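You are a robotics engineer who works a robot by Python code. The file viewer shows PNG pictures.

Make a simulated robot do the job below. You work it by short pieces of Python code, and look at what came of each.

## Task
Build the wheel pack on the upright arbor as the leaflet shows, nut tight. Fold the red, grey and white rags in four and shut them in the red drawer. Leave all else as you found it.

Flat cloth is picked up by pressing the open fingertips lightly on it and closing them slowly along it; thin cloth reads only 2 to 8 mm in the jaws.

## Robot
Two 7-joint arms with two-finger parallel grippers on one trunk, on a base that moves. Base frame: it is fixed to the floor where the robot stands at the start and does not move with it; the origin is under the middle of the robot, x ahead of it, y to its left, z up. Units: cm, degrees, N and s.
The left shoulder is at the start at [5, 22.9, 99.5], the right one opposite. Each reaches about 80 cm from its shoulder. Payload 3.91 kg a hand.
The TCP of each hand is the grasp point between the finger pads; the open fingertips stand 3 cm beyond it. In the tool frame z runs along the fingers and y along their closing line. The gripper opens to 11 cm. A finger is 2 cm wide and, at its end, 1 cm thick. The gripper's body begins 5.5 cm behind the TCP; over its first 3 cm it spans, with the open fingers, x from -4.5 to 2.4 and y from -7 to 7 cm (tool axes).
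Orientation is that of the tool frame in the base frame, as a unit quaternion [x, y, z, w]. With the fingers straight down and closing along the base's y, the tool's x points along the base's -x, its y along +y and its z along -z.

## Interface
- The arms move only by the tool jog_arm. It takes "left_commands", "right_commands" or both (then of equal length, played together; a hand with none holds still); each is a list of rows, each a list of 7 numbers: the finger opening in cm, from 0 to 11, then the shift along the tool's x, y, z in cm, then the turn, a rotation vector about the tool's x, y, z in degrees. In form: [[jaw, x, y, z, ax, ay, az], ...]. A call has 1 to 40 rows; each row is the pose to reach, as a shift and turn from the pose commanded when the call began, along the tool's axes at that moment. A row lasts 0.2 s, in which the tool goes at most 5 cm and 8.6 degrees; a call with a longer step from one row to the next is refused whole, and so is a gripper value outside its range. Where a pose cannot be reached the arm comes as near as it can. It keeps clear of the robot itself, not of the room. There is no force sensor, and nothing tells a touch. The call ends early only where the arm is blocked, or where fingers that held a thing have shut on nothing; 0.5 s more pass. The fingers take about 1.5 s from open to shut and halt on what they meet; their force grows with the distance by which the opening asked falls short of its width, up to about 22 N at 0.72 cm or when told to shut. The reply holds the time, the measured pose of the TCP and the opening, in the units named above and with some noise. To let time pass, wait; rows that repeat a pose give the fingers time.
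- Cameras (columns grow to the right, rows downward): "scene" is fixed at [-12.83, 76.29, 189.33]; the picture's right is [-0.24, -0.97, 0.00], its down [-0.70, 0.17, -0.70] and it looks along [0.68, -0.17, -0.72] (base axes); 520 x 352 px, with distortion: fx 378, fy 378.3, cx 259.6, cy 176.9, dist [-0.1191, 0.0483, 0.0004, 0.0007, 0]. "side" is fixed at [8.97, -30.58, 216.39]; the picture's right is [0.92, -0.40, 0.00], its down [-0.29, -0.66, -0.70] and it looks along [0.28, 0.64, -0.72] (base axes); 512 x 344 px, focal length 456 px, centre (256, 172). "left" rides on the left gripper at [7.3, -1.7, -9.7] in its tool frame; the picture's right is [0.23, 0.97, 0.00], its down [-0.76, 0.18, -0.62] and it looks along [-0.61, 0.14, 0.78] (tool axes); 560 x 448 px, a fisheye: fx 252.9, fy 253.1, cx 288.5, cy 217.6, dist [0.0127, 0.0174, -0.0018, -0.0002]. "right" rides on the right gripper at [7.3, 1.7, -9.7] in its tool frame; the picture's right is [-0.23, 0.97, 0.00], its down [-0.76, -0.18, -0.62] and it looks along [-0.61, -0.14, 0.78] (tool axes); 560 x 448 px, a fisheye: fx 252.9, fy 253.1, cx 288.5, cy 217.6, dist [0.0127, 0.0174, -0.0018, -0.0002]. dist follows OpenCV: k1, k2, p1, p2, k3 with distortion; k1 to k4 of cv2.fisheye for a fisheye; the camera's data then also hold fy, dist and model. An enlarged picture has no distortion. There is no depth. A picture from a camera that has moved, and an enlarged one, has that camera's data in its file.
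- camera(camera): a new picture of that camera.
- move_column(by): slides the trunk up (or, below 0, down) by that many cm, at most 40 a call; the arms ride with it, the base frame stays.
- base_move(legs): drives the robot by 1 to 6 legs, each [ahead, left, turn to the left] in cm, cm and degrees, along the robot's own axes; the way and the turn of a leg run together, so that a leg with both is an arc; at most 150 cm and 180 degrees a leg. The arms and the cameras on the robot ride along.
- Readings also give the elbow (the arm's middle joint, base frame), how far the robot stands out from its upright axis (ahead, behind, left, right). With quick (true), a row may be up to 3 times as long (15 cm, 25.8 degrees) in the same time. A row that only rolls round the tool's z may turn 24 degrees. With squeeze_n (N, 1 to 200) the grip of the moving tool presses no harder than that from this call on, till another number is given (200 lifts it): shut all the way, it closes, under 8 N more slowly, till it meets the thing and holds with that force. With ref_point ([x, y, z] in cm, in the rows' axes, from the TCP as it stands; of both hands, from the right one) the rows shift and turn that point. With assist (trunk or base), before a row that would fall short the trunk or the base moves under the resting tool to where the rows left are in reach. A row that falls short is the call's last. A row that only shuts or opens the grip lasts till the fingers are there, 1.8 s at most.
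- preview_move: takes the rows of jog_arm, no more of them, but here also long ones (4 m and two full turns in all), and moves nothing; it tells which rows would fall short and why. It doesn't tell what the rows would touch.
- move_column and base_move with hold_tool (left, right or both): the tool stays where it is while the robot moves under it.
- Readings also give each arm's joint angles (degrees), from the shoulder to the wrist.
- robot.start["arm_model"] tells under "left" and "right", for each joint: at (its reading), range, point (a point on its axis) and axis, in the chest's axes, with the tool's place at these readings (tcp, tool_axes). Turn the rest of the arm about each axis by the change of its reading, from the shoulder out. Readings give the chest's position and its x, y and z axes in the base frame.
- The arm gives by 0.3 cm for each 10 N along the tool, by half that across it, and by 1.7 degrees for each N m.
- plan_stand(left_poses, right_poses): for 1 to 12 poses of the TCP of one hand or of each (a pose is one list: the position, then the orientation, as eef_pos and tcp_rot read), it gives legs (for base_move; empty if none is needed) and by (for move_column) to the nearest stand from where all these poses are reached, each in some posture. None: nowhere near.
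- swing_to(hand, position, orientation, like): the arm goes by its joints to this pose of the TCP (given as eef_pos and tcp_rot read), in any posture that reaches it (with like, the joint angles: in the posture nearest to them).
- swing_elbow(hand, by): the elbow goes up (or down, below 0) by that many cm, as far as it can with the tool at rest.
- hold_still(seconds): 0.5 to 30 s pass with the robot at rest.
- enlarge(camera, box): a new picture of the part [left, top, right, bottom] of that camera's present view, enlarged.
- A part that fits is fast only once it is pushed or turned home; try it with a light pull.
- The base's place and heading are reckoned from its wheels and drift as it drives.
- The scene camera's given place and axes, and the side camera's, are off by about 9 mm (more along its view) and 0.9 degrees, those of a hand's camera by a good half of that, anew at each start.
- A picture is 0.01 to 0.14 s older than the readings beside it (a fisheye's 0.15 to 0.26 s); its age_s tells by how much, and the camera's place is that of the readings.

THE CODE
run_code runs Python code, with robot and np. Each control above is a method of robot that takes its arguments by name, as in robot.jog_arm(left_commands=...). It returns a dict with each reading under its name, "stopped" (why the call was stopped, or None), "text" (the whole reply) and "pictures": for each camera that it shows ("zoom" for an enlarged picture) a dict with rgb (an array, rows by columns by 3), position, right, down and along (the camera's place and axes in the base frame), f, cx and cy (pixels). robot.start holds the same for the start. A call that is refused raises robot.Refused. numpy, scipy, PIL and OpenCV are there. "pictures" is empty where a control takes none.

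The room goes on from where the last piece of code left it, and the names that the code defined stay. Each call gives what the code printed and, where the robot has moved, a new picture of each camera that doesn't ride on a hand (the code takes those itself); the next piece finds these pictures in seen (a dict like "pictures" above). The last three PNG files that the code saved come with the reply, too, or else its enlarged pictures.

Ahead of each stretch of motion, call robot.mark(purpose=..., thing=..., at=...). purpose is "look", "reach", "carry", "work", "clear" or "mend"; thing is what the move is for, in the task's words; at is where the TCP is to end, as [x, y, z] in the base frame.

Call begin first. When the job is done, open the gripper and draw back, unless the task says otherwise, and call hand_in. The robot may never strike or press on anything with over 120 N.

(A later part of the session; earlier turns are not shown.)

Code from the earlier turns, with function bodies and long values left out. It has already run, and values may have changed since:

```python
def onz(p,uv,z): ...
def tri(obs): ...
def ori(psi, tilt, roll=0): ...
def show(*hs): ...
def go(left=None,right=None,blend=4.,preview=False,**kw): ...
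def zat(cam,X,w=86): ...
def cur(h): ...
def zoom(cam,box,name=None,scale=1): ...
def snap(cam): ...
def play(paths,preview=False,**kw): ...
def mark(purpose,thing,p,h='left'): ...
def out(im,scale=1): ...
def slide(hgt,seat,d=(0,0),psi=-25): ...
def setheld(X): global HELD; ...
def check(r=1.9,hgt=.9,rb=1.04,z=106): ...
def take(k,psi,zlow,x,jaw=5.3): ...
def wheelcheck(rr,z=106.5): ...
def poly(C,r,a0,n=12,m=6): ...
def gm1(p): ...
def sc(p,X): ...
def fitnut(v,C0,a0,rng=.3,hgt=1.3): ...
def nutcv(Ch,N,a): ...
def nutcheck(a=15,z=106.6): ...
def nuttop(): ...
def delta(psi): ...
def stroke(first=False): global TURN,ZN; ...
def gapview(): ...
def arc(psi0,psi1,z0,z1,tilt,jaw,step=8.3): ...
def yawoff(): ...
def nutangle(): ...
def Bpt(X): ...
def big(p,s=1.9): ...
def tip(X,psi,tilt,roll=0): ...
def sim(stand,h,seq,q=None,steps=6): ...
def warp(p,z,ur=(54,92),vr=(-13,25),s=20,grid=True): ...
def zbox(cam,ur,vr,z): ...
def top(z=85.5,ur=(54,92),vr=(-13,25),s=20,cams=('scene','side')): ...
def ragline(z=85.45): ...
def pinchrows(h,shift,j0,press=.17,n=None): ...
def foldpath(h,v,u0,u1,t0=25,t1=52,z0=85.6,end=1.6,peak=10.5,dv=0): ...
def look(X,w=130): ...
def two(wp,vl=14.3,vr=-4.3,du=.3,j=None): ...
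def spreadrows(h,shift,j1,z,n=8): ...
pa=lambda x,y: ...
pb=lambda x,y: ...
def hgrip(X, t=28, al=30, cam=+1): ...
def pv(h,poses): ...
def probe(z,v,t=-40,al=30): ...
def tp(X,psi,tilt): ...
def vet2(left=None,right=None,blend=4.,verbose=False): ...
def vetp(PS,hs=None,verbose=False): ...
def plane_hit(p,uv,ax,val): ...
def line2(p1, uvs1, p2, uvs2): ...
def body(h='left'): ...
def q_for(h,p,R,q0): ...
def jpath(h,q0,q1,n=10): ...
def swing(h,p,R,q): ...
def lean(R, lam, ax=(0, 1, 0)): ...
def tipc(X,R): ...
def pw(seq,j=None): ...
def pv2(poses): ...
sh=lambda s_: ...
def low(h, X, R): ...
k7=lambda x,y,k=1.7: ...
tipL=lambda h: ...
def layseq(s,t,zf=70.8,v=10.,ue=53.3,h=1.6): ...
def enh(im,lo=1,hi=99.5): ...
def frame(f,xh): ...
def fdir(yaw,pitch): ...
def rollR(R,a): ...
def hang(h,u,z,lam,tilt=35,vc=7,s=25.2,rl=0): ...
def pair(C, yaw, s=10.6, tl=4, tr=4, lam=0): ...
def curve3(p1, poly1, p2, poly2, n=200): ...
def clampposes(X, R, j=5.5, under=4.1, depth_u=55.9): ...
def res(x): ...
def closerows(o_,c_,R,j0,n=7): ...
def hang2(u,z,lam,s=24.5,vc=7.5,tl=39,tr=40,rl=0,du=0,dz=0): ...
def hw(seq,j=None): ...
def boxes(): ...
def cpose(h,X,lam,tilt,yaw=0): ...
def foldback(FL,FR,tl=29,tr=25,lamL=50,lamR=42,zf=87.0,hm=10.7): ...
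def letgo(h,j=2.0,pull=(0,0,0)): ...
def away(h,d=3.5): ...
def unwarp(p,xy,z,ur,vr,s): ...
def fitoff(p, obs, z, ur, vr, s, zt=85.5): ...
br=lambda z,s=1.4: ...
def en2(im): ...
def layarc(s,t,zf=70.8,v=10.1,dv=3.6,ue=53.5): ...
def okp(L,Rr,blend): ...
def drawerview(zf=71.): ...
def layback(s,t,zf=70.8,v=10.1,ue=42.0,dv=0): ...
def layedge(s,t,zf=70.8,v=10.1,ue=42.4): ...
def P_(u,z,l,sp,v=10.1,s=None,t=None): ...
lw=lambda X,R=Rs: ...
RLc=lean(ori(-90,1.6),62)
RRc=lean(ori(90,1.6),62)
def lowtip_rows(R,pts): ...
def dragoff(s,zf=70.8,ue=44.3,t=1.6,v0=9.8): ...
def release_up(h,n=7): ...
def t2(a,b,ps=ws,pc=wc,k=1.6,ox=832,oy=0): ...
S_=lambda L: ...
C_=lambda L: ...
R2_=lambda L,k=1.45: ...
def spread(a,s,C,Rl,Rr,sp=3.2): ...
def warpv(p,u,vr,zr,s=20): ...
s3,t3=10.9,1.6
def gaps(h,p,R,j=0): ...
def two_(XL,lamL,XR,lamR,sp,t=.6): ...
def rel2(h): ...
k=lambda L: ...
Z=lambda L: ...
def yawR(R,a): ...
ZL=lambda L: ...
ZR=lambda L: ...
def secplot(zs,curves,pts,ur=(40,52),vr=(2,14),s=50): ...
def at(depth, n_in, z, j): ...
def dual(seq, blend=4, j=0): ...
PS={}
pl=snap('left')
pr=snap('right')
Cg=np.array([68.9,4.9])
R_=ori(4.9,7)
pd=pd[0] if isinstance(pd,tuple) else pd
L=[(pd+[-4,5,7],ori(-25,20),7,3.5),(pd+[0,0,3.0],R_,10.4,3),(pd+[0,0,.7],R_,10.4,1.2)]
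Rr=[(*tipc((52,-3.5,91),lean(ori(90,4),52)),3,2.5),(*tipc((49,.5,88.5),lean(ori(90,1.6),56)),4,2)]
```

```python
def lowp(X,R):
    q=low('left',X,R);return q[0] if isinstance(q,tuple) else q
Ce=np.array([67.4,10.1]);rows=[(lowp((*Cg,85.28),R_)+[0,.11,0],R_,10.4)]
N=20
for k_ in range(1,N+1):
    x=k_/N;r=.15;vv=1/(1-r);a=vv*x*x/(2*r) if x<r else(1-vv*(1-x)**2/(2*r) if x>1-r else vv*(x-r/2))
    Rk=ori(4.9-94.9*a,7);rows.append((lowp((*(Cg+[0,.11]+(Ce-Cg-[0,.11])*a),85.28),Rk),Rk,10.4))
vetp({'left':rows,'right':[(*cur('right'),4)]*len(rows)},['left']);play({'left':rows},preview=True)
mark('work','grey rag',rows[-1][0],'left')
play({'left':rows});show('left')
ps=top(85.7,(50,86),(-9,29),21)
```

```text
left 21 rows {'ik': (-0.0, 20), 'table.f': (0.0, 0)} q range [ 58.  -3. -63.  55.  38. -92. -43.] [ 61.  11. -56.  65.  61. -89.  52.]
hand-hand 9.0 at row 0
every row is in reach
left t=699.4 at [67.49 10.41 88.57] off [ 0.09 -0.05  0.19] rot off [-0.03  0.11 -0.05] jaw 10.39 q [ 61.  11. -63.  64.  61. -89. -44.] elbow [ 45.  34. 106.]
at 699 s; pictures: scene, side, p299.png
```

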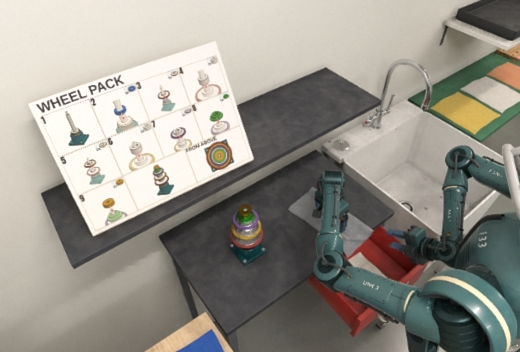

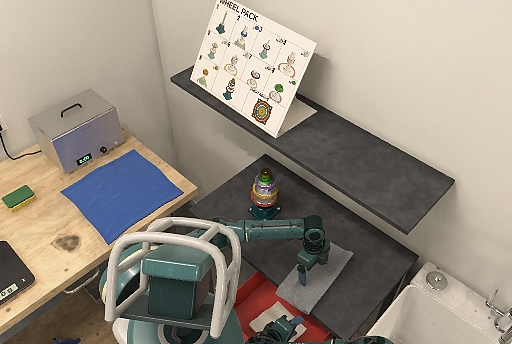

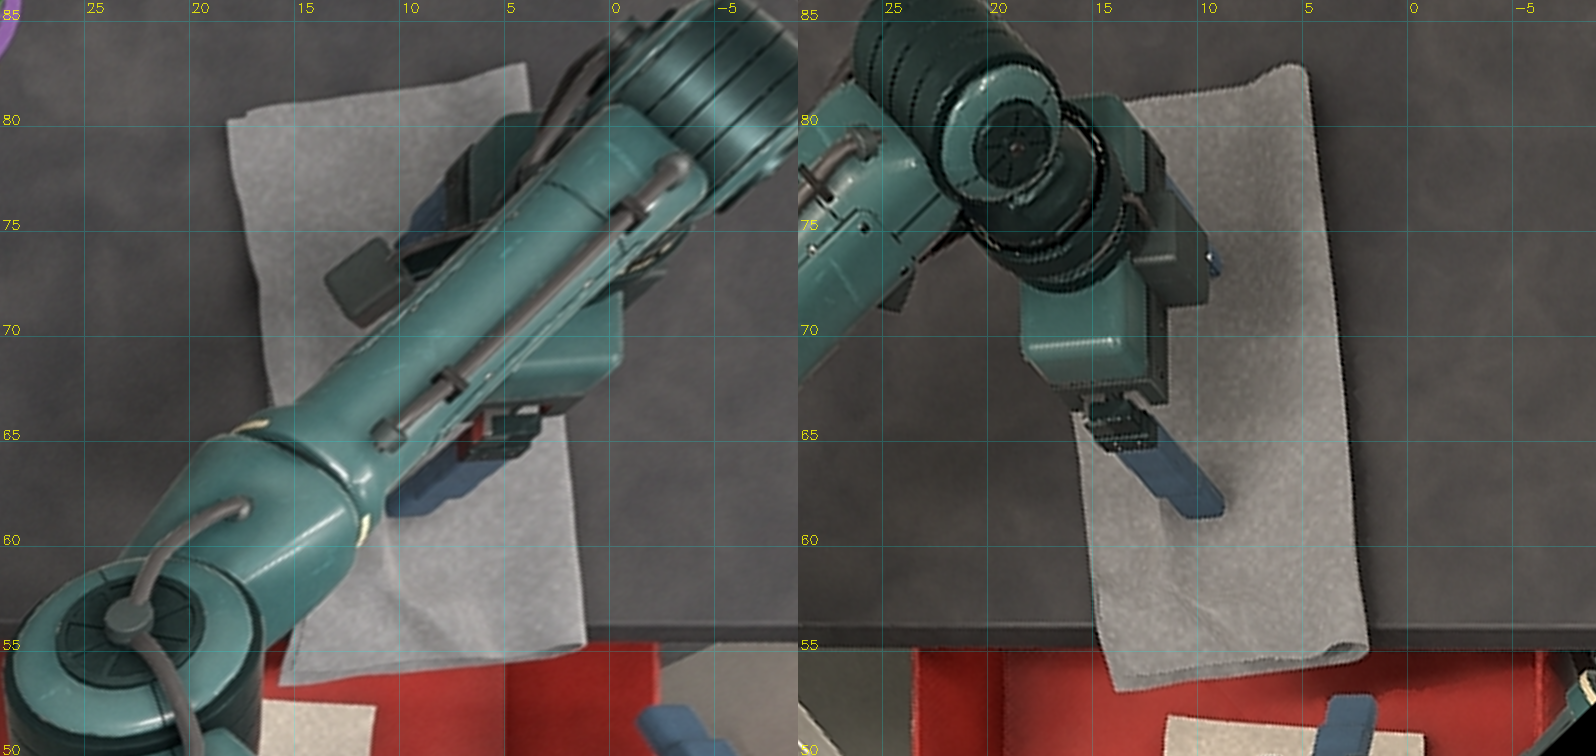

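```python
rows=[]
for a in(.2,.55,.87,1):
    Rk=ori(-90-7.5*a,7);rows.append((lowp((*(Ce+np.array([-.35,0])*a),85.25),Rk),Rk,10.4))
play({'left':rows});show('left')
ps=top(85.6,(50,86),(-9,29),21)
pl=snap('left');pr=snap('right');out([big(pl,1.45),big(pr,1.45)])
```

```text
left t=700.5 at [67.23 10.49 88.57] off [0.13 0.02 0.22] rot off [-0.23 -0.04 -0.06] jaw 10.39 q [ 62.  11. -64.  64.  62. -89. -51.] elbow [ 45.  34. 106.]
at 701 s; pictures: scene, side, p300.png, p301.png
```

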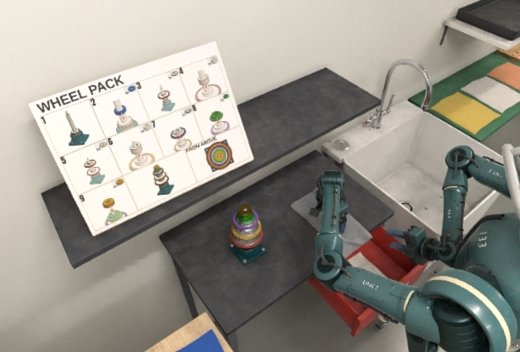

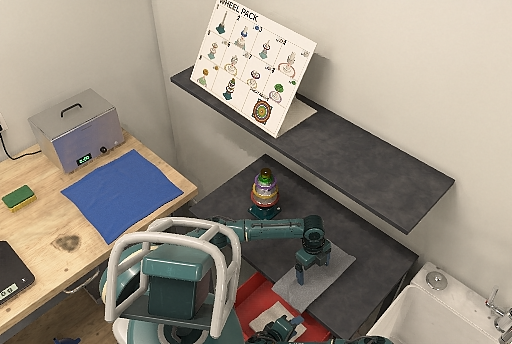

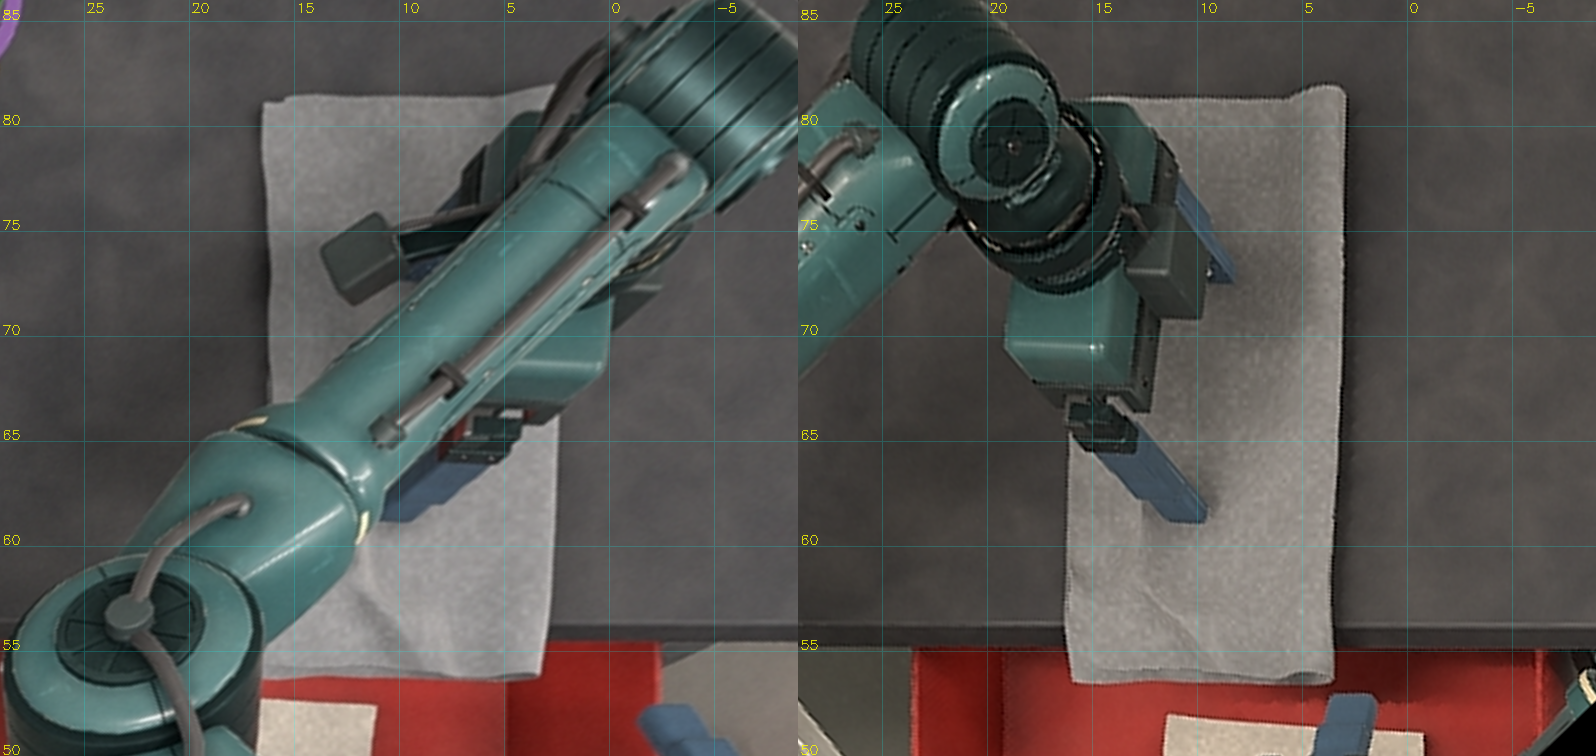

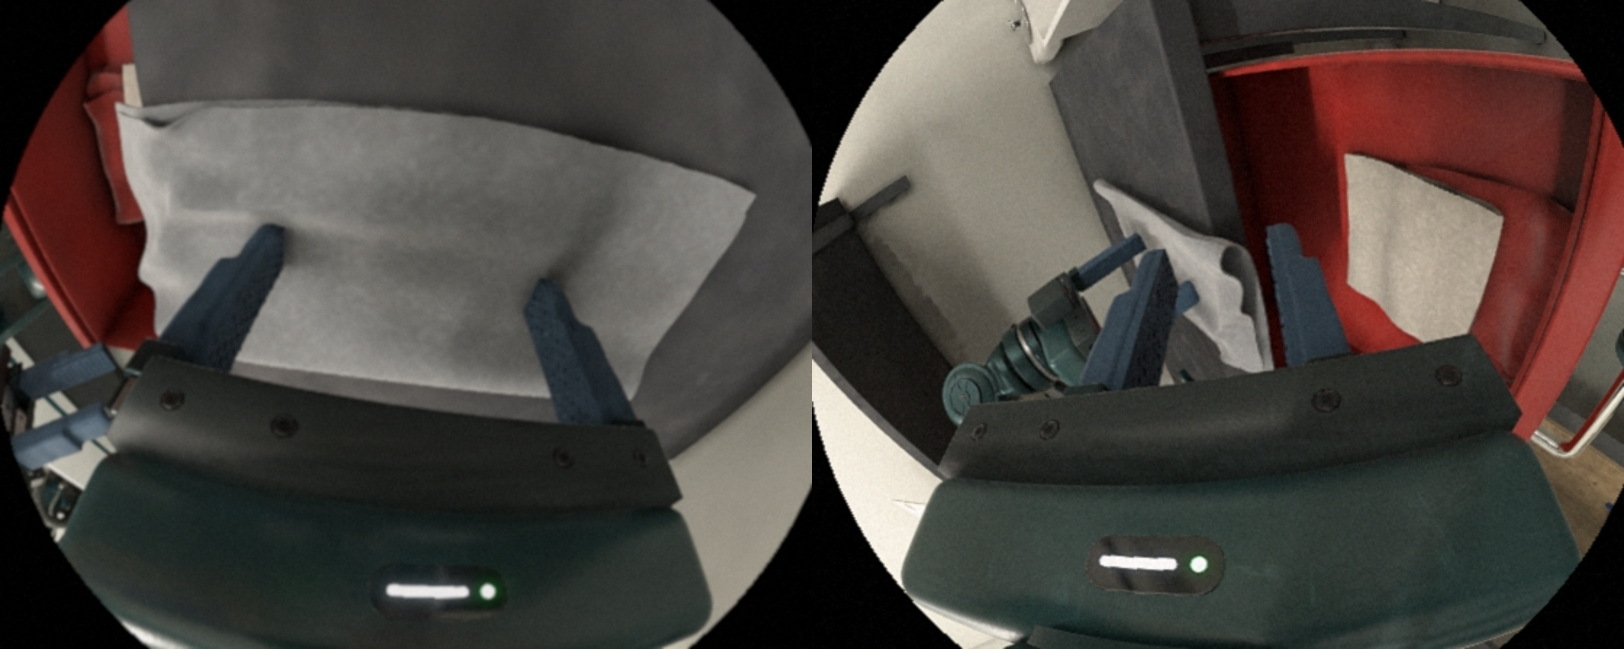

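```python
print(np.allclose(RLc,lean(ori(-90,1.6),62)),np.allclose(RRc,lean(ori(90,1.6),62)),s3,t3)
vL,vR=15.35,4.45
oL,cL=clampposes((55.8,vL,85.8),RLc,6,3.6,55.8);oR,cR=clampposes((55.8,vR,85.8),RRc,6,3.6,55.8)
p,R=cur('left')
L=[(p+[0,0,3],R,10.4,1.8),(*tipc((60,14,92),lean(ori(-92,4),28)),7,3.2),(oL+[-5.6,.6,5],lean(ori(-90,1.6),56),6,3.2),(oL+[-5,0,.9],RLc,6,2.2),(oL,RLc,6,1.5)]
Rr=[(oR+[-5.3,-1.5,2],RRc,6,1.2),(oR+[-4.5,0,.9],RRc,6,1.5),(oR,RRc,6,1.5)]
print(oL,oR)
vet2(L,Rr,blend=2.5);ok=okp(L,Rr,2.5)
```

```text
True True 10.9 1.6
[54.56 15.43 86.26] [54.56  4.37 86.26]
left 18 rows {'ik': (-0.0, 17), 'table.f': (0.9, 17)} q range [ 38.  12. -95.  65. -26. -96. -50.] [ 63.  37. -63. 134.  63. -84.   5.]
right 18 rows {'ik': (-0.0, 17), 'table.f': (0.9, 17)} q range [  72.    8. -127.  110.    2. -108.   35.] [  74.   14. -125.  130.    6.  -95.   37.]
hand-hand 2.4 at row 17
every row is in reach
at 701 s; pictures: scene, side
```

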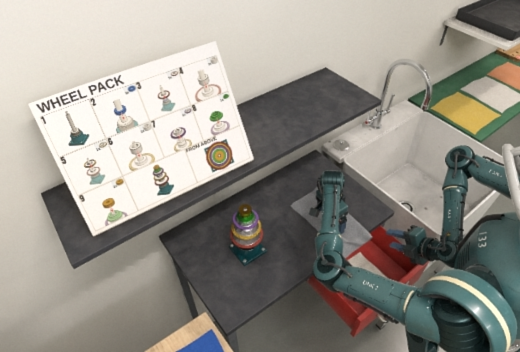

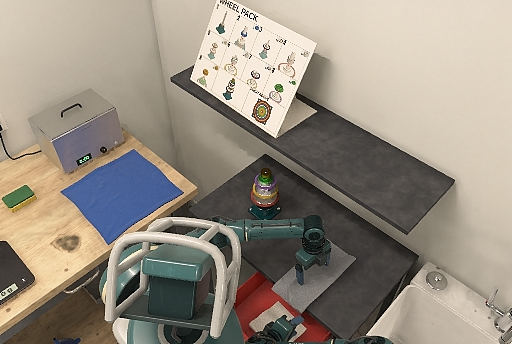

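```python
mark('reach','grey rag',cL,'left')
go(L,Rr,blend=2.5)
zl=zoom('left',[180,70,400,260]);zr=zoom('right',[180,70,400,260]);out([en2(big(zl,1.45)),en2(big(zr,1.45))])
look((56,10,86),86)
```

```text
left t=704.7 at [54.66 15.39 86.23] off [ 0.1  -0.04 -0.02] rot off [-0.05  0.23 -0.  ] jaw 6.07 q [ 41.  35. -92. 118. -22. -84.   5.] elbow [ 35.  46. 100.]
right t=704.7 at [54.58  4.35 86.27] off [ 0.02 -0.02  0.01] rot off [-0.08  0.09 -0.03] jaw 6.05 q [  74.    9. -126.  110.    4.  -95.   36.] elbow [ 47. -20. 110.]
at 705 s; pictures: scene, side, p302.png, p303.png
```

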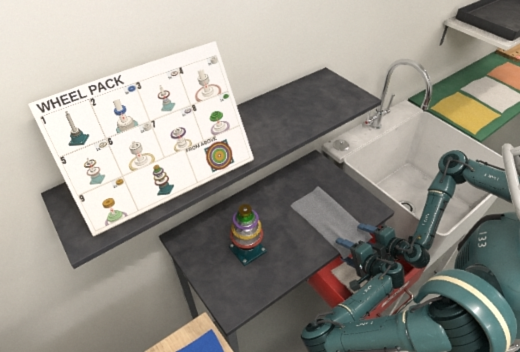

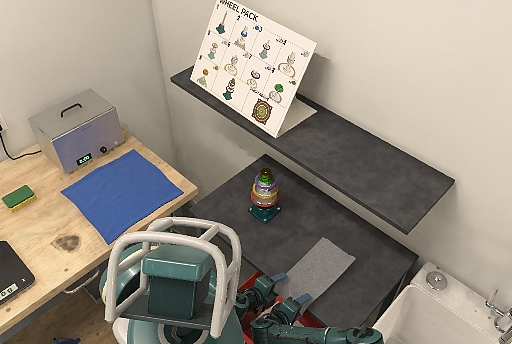

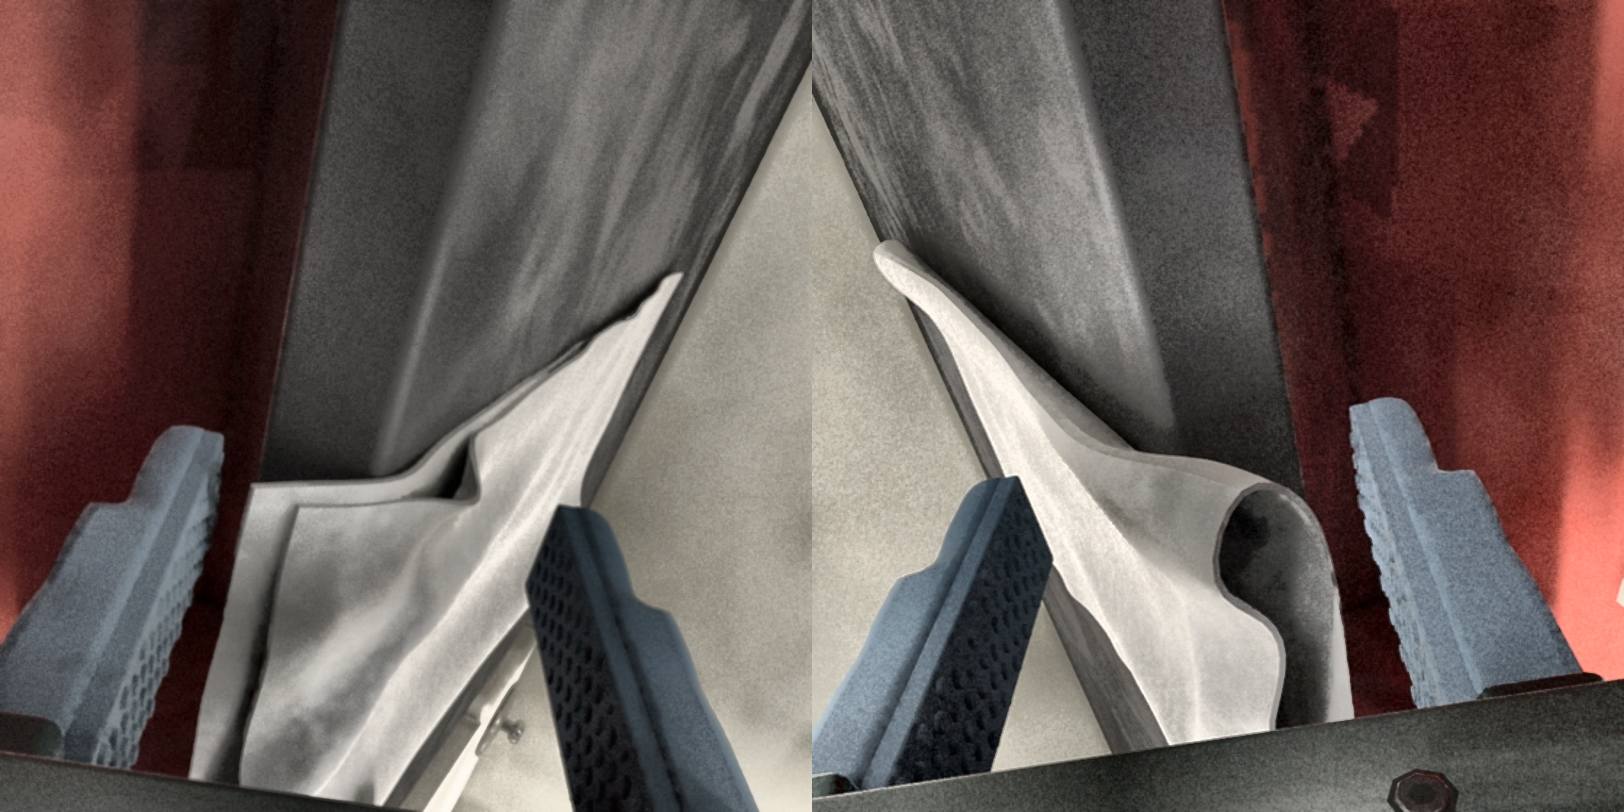

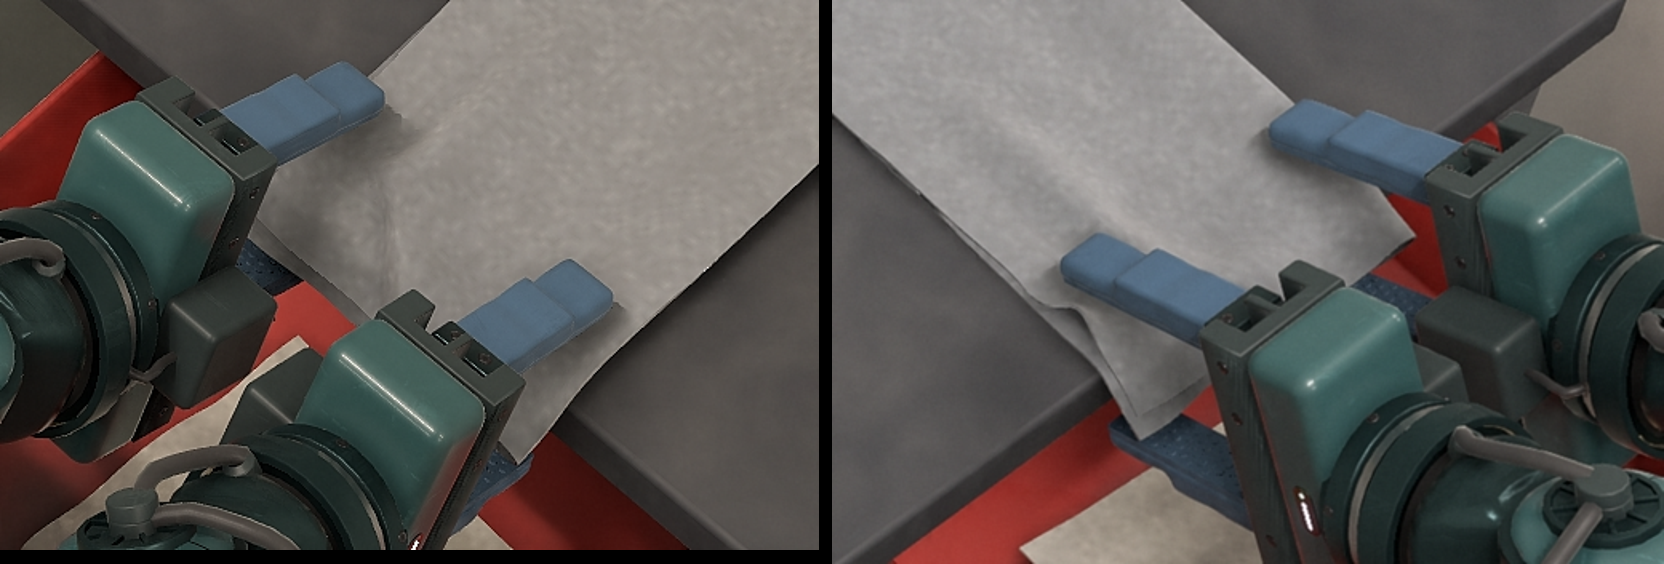

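```python
Lp=lambda L:[(x/1.45,y/1.45) for x,y in L];Rp=lambda L:[((x-812)/1.45,y/1.45) for x,y in L]
print('L top edge',onz(zl,np.array(Lp([(380,440),(430,240),(480,30)])),85.15),'bottom',onz(zl,np.array(Lp([(262,470),(300,220),(335,20)])),82.7))
print('R top edge',onz(zr,np.array(Rp([(1172,420),(1125,220),(1080,30)])),85.15),'bottom',onz(zr,np.array(Rp([(1302,480),(1262,240),(1225,20)])),82.7))
gc=zat('scene',(56,10,86),86)
print('lower corner',tri([(zl,Lp([(252,486)])[0]),(gc,C_([(1138,438)])[0])]))
print('upper corner',tri([(zl,Lp([(298,506)])[0]),(gc,C_([(1135,418)])[0])]))
print('hinge',tri([(zr,Rp([(1265,483)])[0]),(gc,C_([(1415,236)])[0])]))
```

```text
L top edge [[55.65 17.57 85.15]
 [55.73 20.46 85.15]
 [55.72 22.68 85.15]] bottom [[56.41 15.55 82.7 ]
 [56.54 19.83 82.7 ]
 [56.72 22.28 82.7 ]]
R top edge [[56.52  2.84 85.15]
 [56.16 -0.29 85.15]
 [55.93 -2.39 85.15]] bottom [[57.04  5.42 82.7 ]
 [56.99  0.88 82.7 ]
 [56.97 -2.   82.7 ]]
lower corner (array([54.52, 16.36, 83.75]), array([0.16, 0.16]))
upper corner (array([54.91, 16.18, 84.38]), array([0.11, 0.11]))
hinge (array([53.95,  3.07, 84.93]), array([0.03, 0.03]))
at 705 s; pictures: 1389_zoom.png
```

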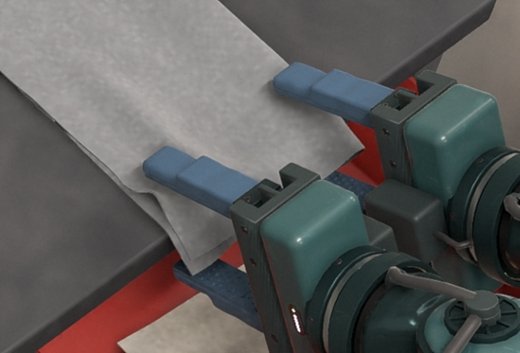

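```python
seq=[(55.55,82.7,5.5),(55.5,83.3,4.7),(55.5,83.9,3.9),(55.5,84.5,3.1),(55.5,85.0,2.3),(55.6,85.45,1.5),(55.7,85.75,.7),(55.75,85.85,0)]
PS={'left':lowtip_rows(RLc,[((u,vL,z),j) for u,z,j in seq]),'right':lowtip_rows(RRc,[((u+.1,vR-.1,z),j) for u,z,j in seq])}
play(PS);show('left','right')
zl=zoom('left',[180,70,400,260]);zr=zoom('right',[180,70,400,260]);out([en2(big(zl,1.45)),en2(big(zr,1.45))])
look((56,10,86),86)
```

```text
left t=706.5 at [53.21 15.46 87.35] off [0.11 0.03 0.09] rot off [ 0.    0.26 -0.08] jaw 0.29 q [ 40.  36. -93. 122. -23. -87.   4.] elbow [ 34.  46. 100.]
right t=706.5 at [53.26  4.25 87.3 ] off [ 0.05 -0.02  0.04] rot off [-0.    0.15  0.02] jaw 0.29 q [  74.    9. -125.  114.    4.  -98.   35.] elbow [ 47. -20. 110.]
at 707 s; pictures: scene, side, p304.png, p305.png
```

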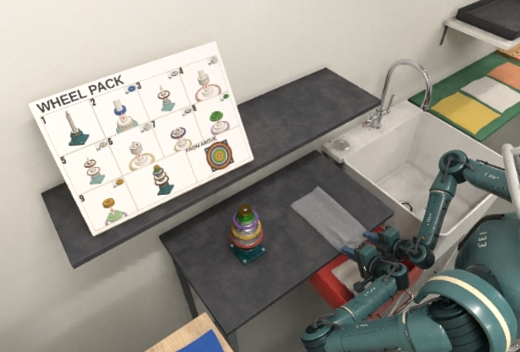

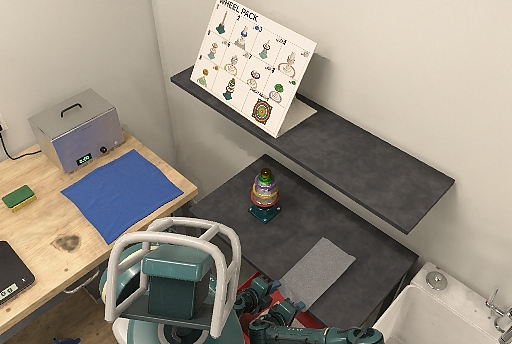

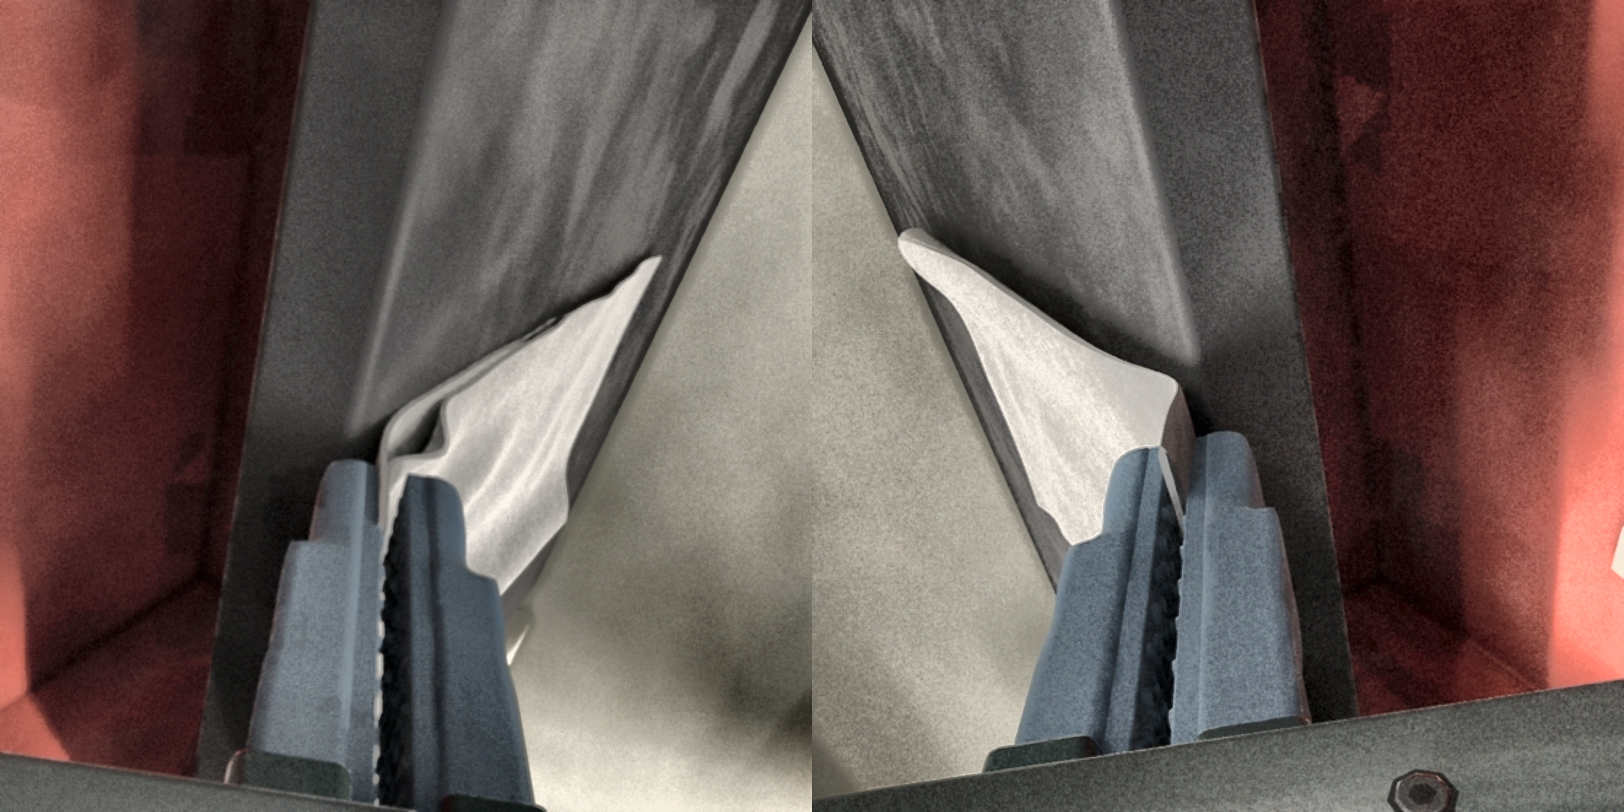

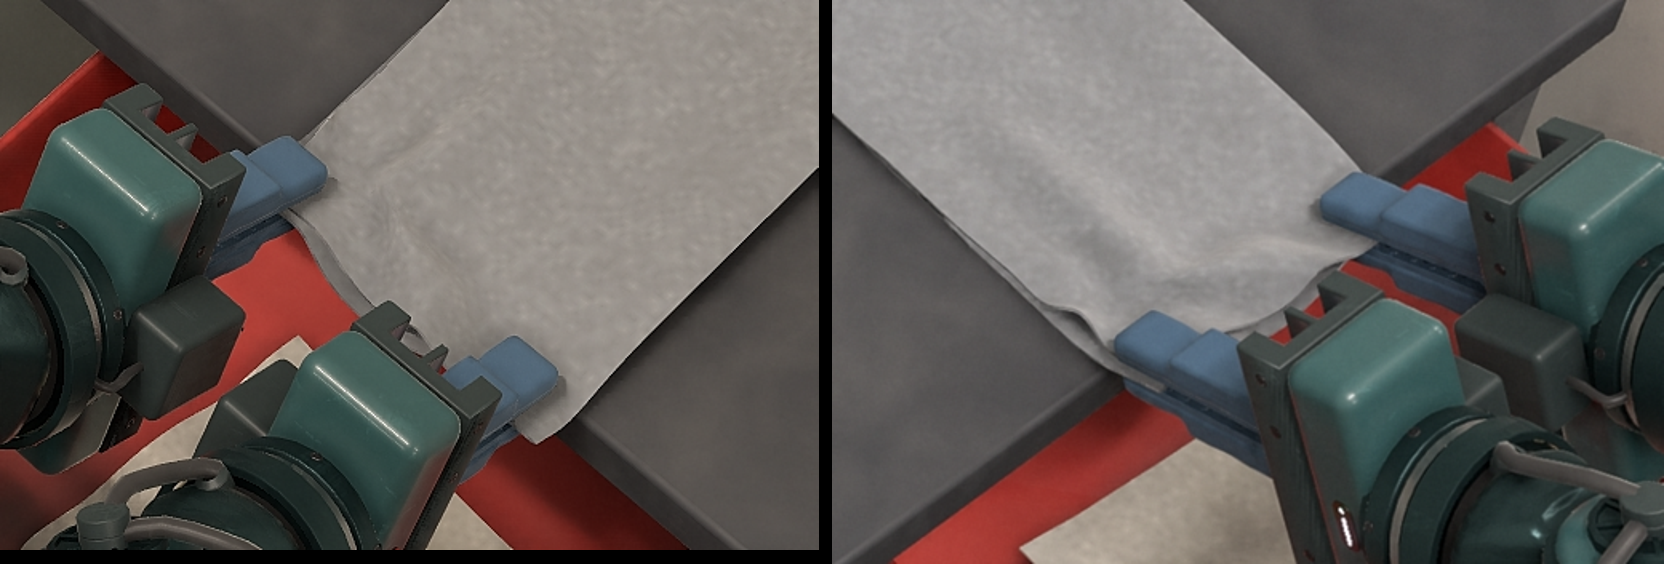

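```python
vc=9.85
L,Rr=pw([P_(53.5,92,48,2.2,vc),P_(52.3,104,25,2.8,vc),P_(51.8,112.8,12,2.5,vc),P_(52,107,12,1.8,vc)],0)
vet2(L,Rr,blend=2.5);ok=okp(L,Rr,2.5)
if ok:
    mark('carry','grey rag',L[-1][0],'left')
    go(L,Rr,blend=2.5)
    gs=zat('side',(52,10,92),130);gc=zat('scene',(52,10,92),130);out([big(gs,1.6),big(gc,1.6)])
    pl=snap('left');pr=snap('right');out([big(pl,1.45),big(pr,1.45)])
```

```text
left 16 rows {'ik': (-0.0, 15), 'table.f': (1.7, 0)} q range [  41.   29.  -91.  118.  -20. -114.  -10.] [ 86.  36. -60. 137.  87. -88.   3.]
right 16 rows {'ik': (-0.0, 15), 'table.f': (1.6, 0)} q range [  75.   10. -123.  109.    6. -104.    1.] [ 98.  19. -74. 127.  91. -96.  34.]
hand-hand 2.4 at row 8
every row is in reach
left t=710.2 at [ 51.46  15.42 109.94] off [0.08 0.04 0.01] rot off [-0.2  -0.07  0.01] jaw 0.29 q [  92.   35.  -76.  121.   87. -100.   -3.] elbow [ 44.  46. 121.]
right t=710.2 at [ 51.43   4.26 109.97] off [ 0.05 -0.06  0.04] rot off [ 0.08 -0.11  0.17] jaw 0.29 q [ 97.  20. -81. 112.  88. -97.   2.] elbow [ 47. -25. 124.]
at 711 s; pictures: scene, side, p306.png, p307.png
```

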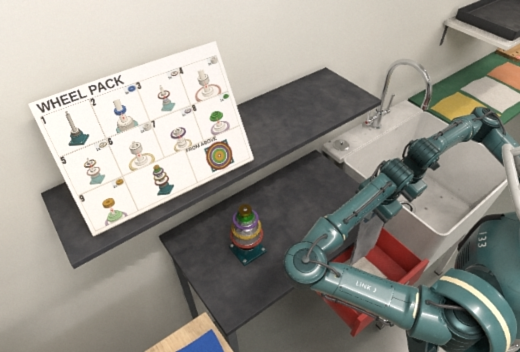

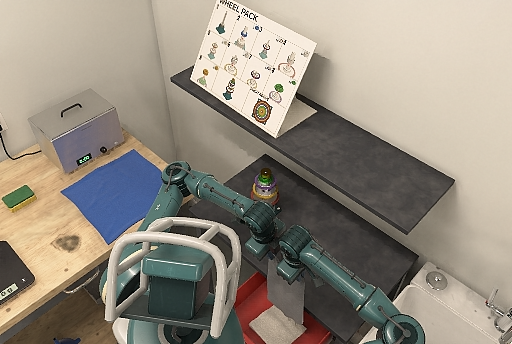

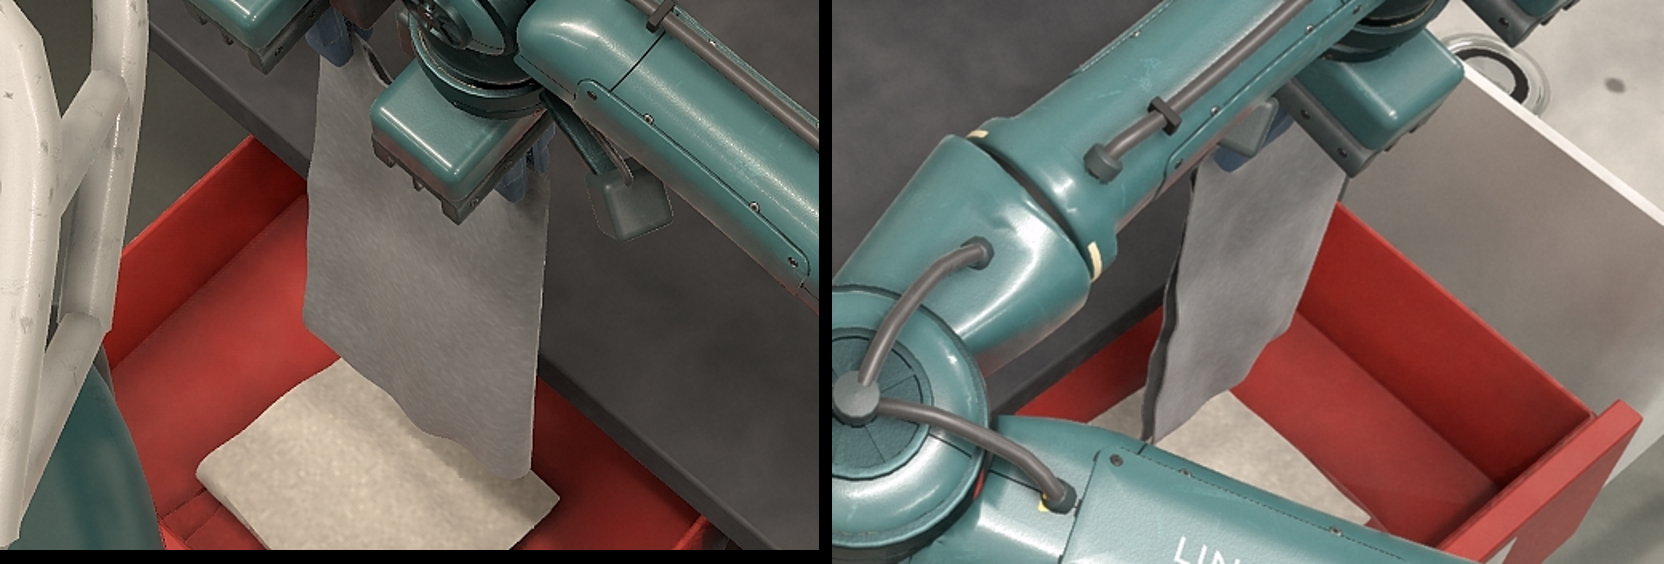

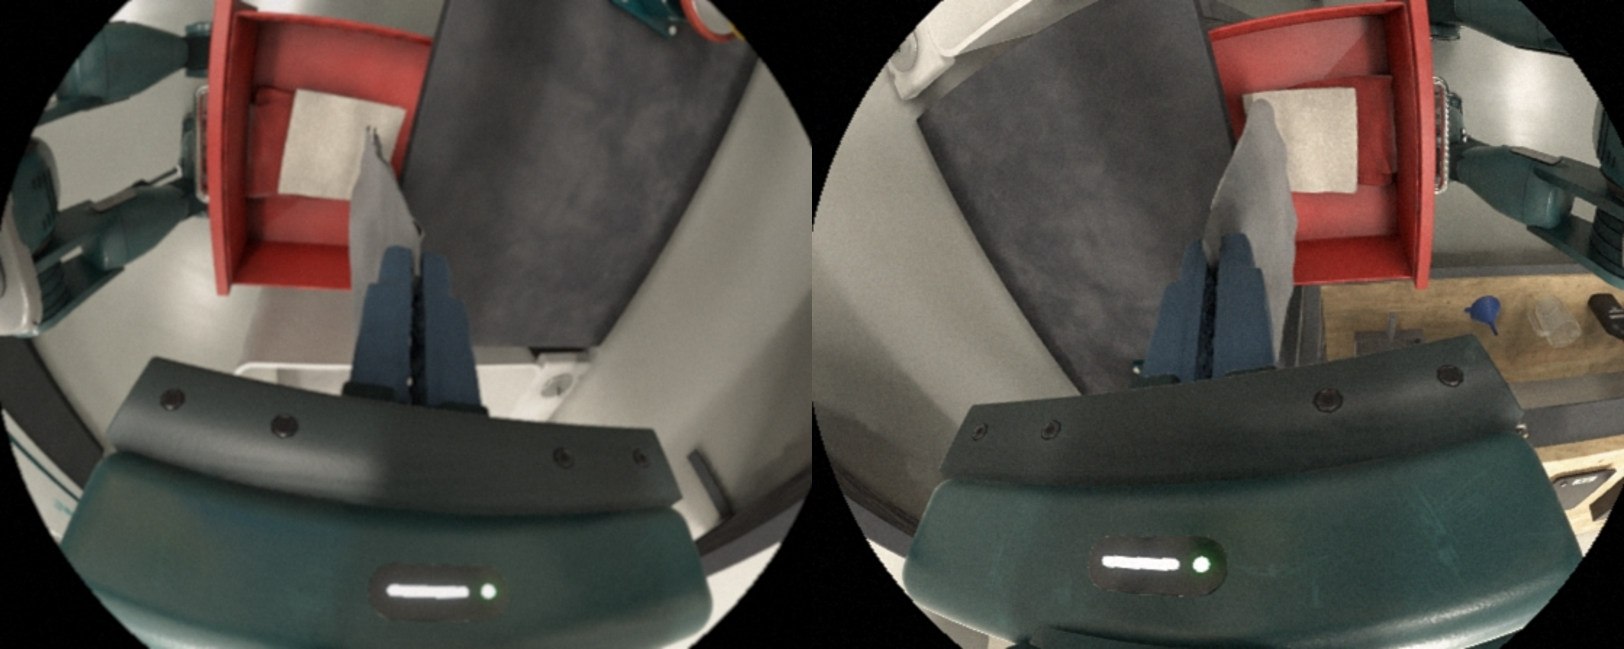

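```python
print('BL',tri([(gs,S_([(305,326)])[0]),(gc,C_([(1152,440)])[0]),(pl,(372/1.45,128/1.45))]))
print('BR',tri([(gs,S_([(526,477)])[0]),(gc,C_([(1286,332)])[0]),(pr,((1260-812)/1.45,100/1.45))]))
print('white far-right',tri([(gs,S_([(560,498)])[0]),(pr,((1243-812)/1.45,95/1.45))]))
print('white hinge-left',tri([(gs,S_([(197,468)])[0]),(pl,(296/1.45,90/1.45)),(pr,((1357-812)/1.45,191/1.45))]))
print('white hinge-right',tri([(pl,(279/1.45,192/1.45)),(pr,((1355-812)/1.45,89/1.45))]))
print('white far-left',tri([(gs,S_([(341,360)])[0]),(pl,(404/1.45,108/1.45))]))
```

```text
BL (array([51.64, 15.07, 82.01]), array([1.  , 0.61, 1.34]))
BR (array([53.06,  2.37, 79.78]), array([0.18, 0.87, 0.76]))
white far-right (array([57.13,  2.54, 71.27]), array([0.09, 0.09]))
white hinge-left (array([44.45, 16.84, 72.66]), array([0.2 , 0.03, 0.2 ]))
white hinge-right (array([43.48,  3.31, 72.51]), array([0.06, 0.06]))
white far-left (array([56.98, 16.42, 69.43]), array([1.41, 1.41]))
at 711 s; pictures: none, as the robot has not moved
```

```python
vc=9.9
L,Rr=pw([P_(54.6,102,16,1.6,vc),P_(55,97.8,16,1.1,vc),P_(51,96.3,12,1.4,vc),P_(46.2,92,6,1.8,vc),P_(42,87.0,0,1.6,vc)],0)
vet2(L,Rr,blend=1.5);ok=okp(L,Rr,1.5)
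if ok:
    go(L,Rr,blend=1.5)
    pl=snap('left');pr=snap('right');out([big(pl,1.45),big(pr,1.45)])
    drawerview(72.6)
```

```text
left 19 rows {'ik': (-0.0, 18)} q range [ 69.  35. -94. 121.  66. -99.  -5.] [ 91.  36. -77. 129.  85. -87.   5.]
right 19 rows {'ik': (-0.0, 18)} q range [ 75.  19. -98. 112.  71. -96.   1.] [ 96.  20. -82. 120.  87. -84.  13.]
hand-hand 2.4 at row 7
every row is in reach
left t=715.8 at [42.   15.39 89.95] off [ 0.   -0.05 -0.05] rot off [-0.09 -0.13  0.08] jaw 0.29 q [ 68.  36. -94. 129.  66. -87.   5.] elbow [ 42.  46. 110.]
right t=715.8 at [42.02  4.27 90.02] off [ 0.02 -0.09  0.02] rot off [ 0.31  0.03 -0.06] jaw 0.29 q [ 74.  19. -98. 120.  70. -84.  12.] elbow [ 46. -25. 112.]
at 716 s; pictures: scene, side, p308.png, p309.png
```

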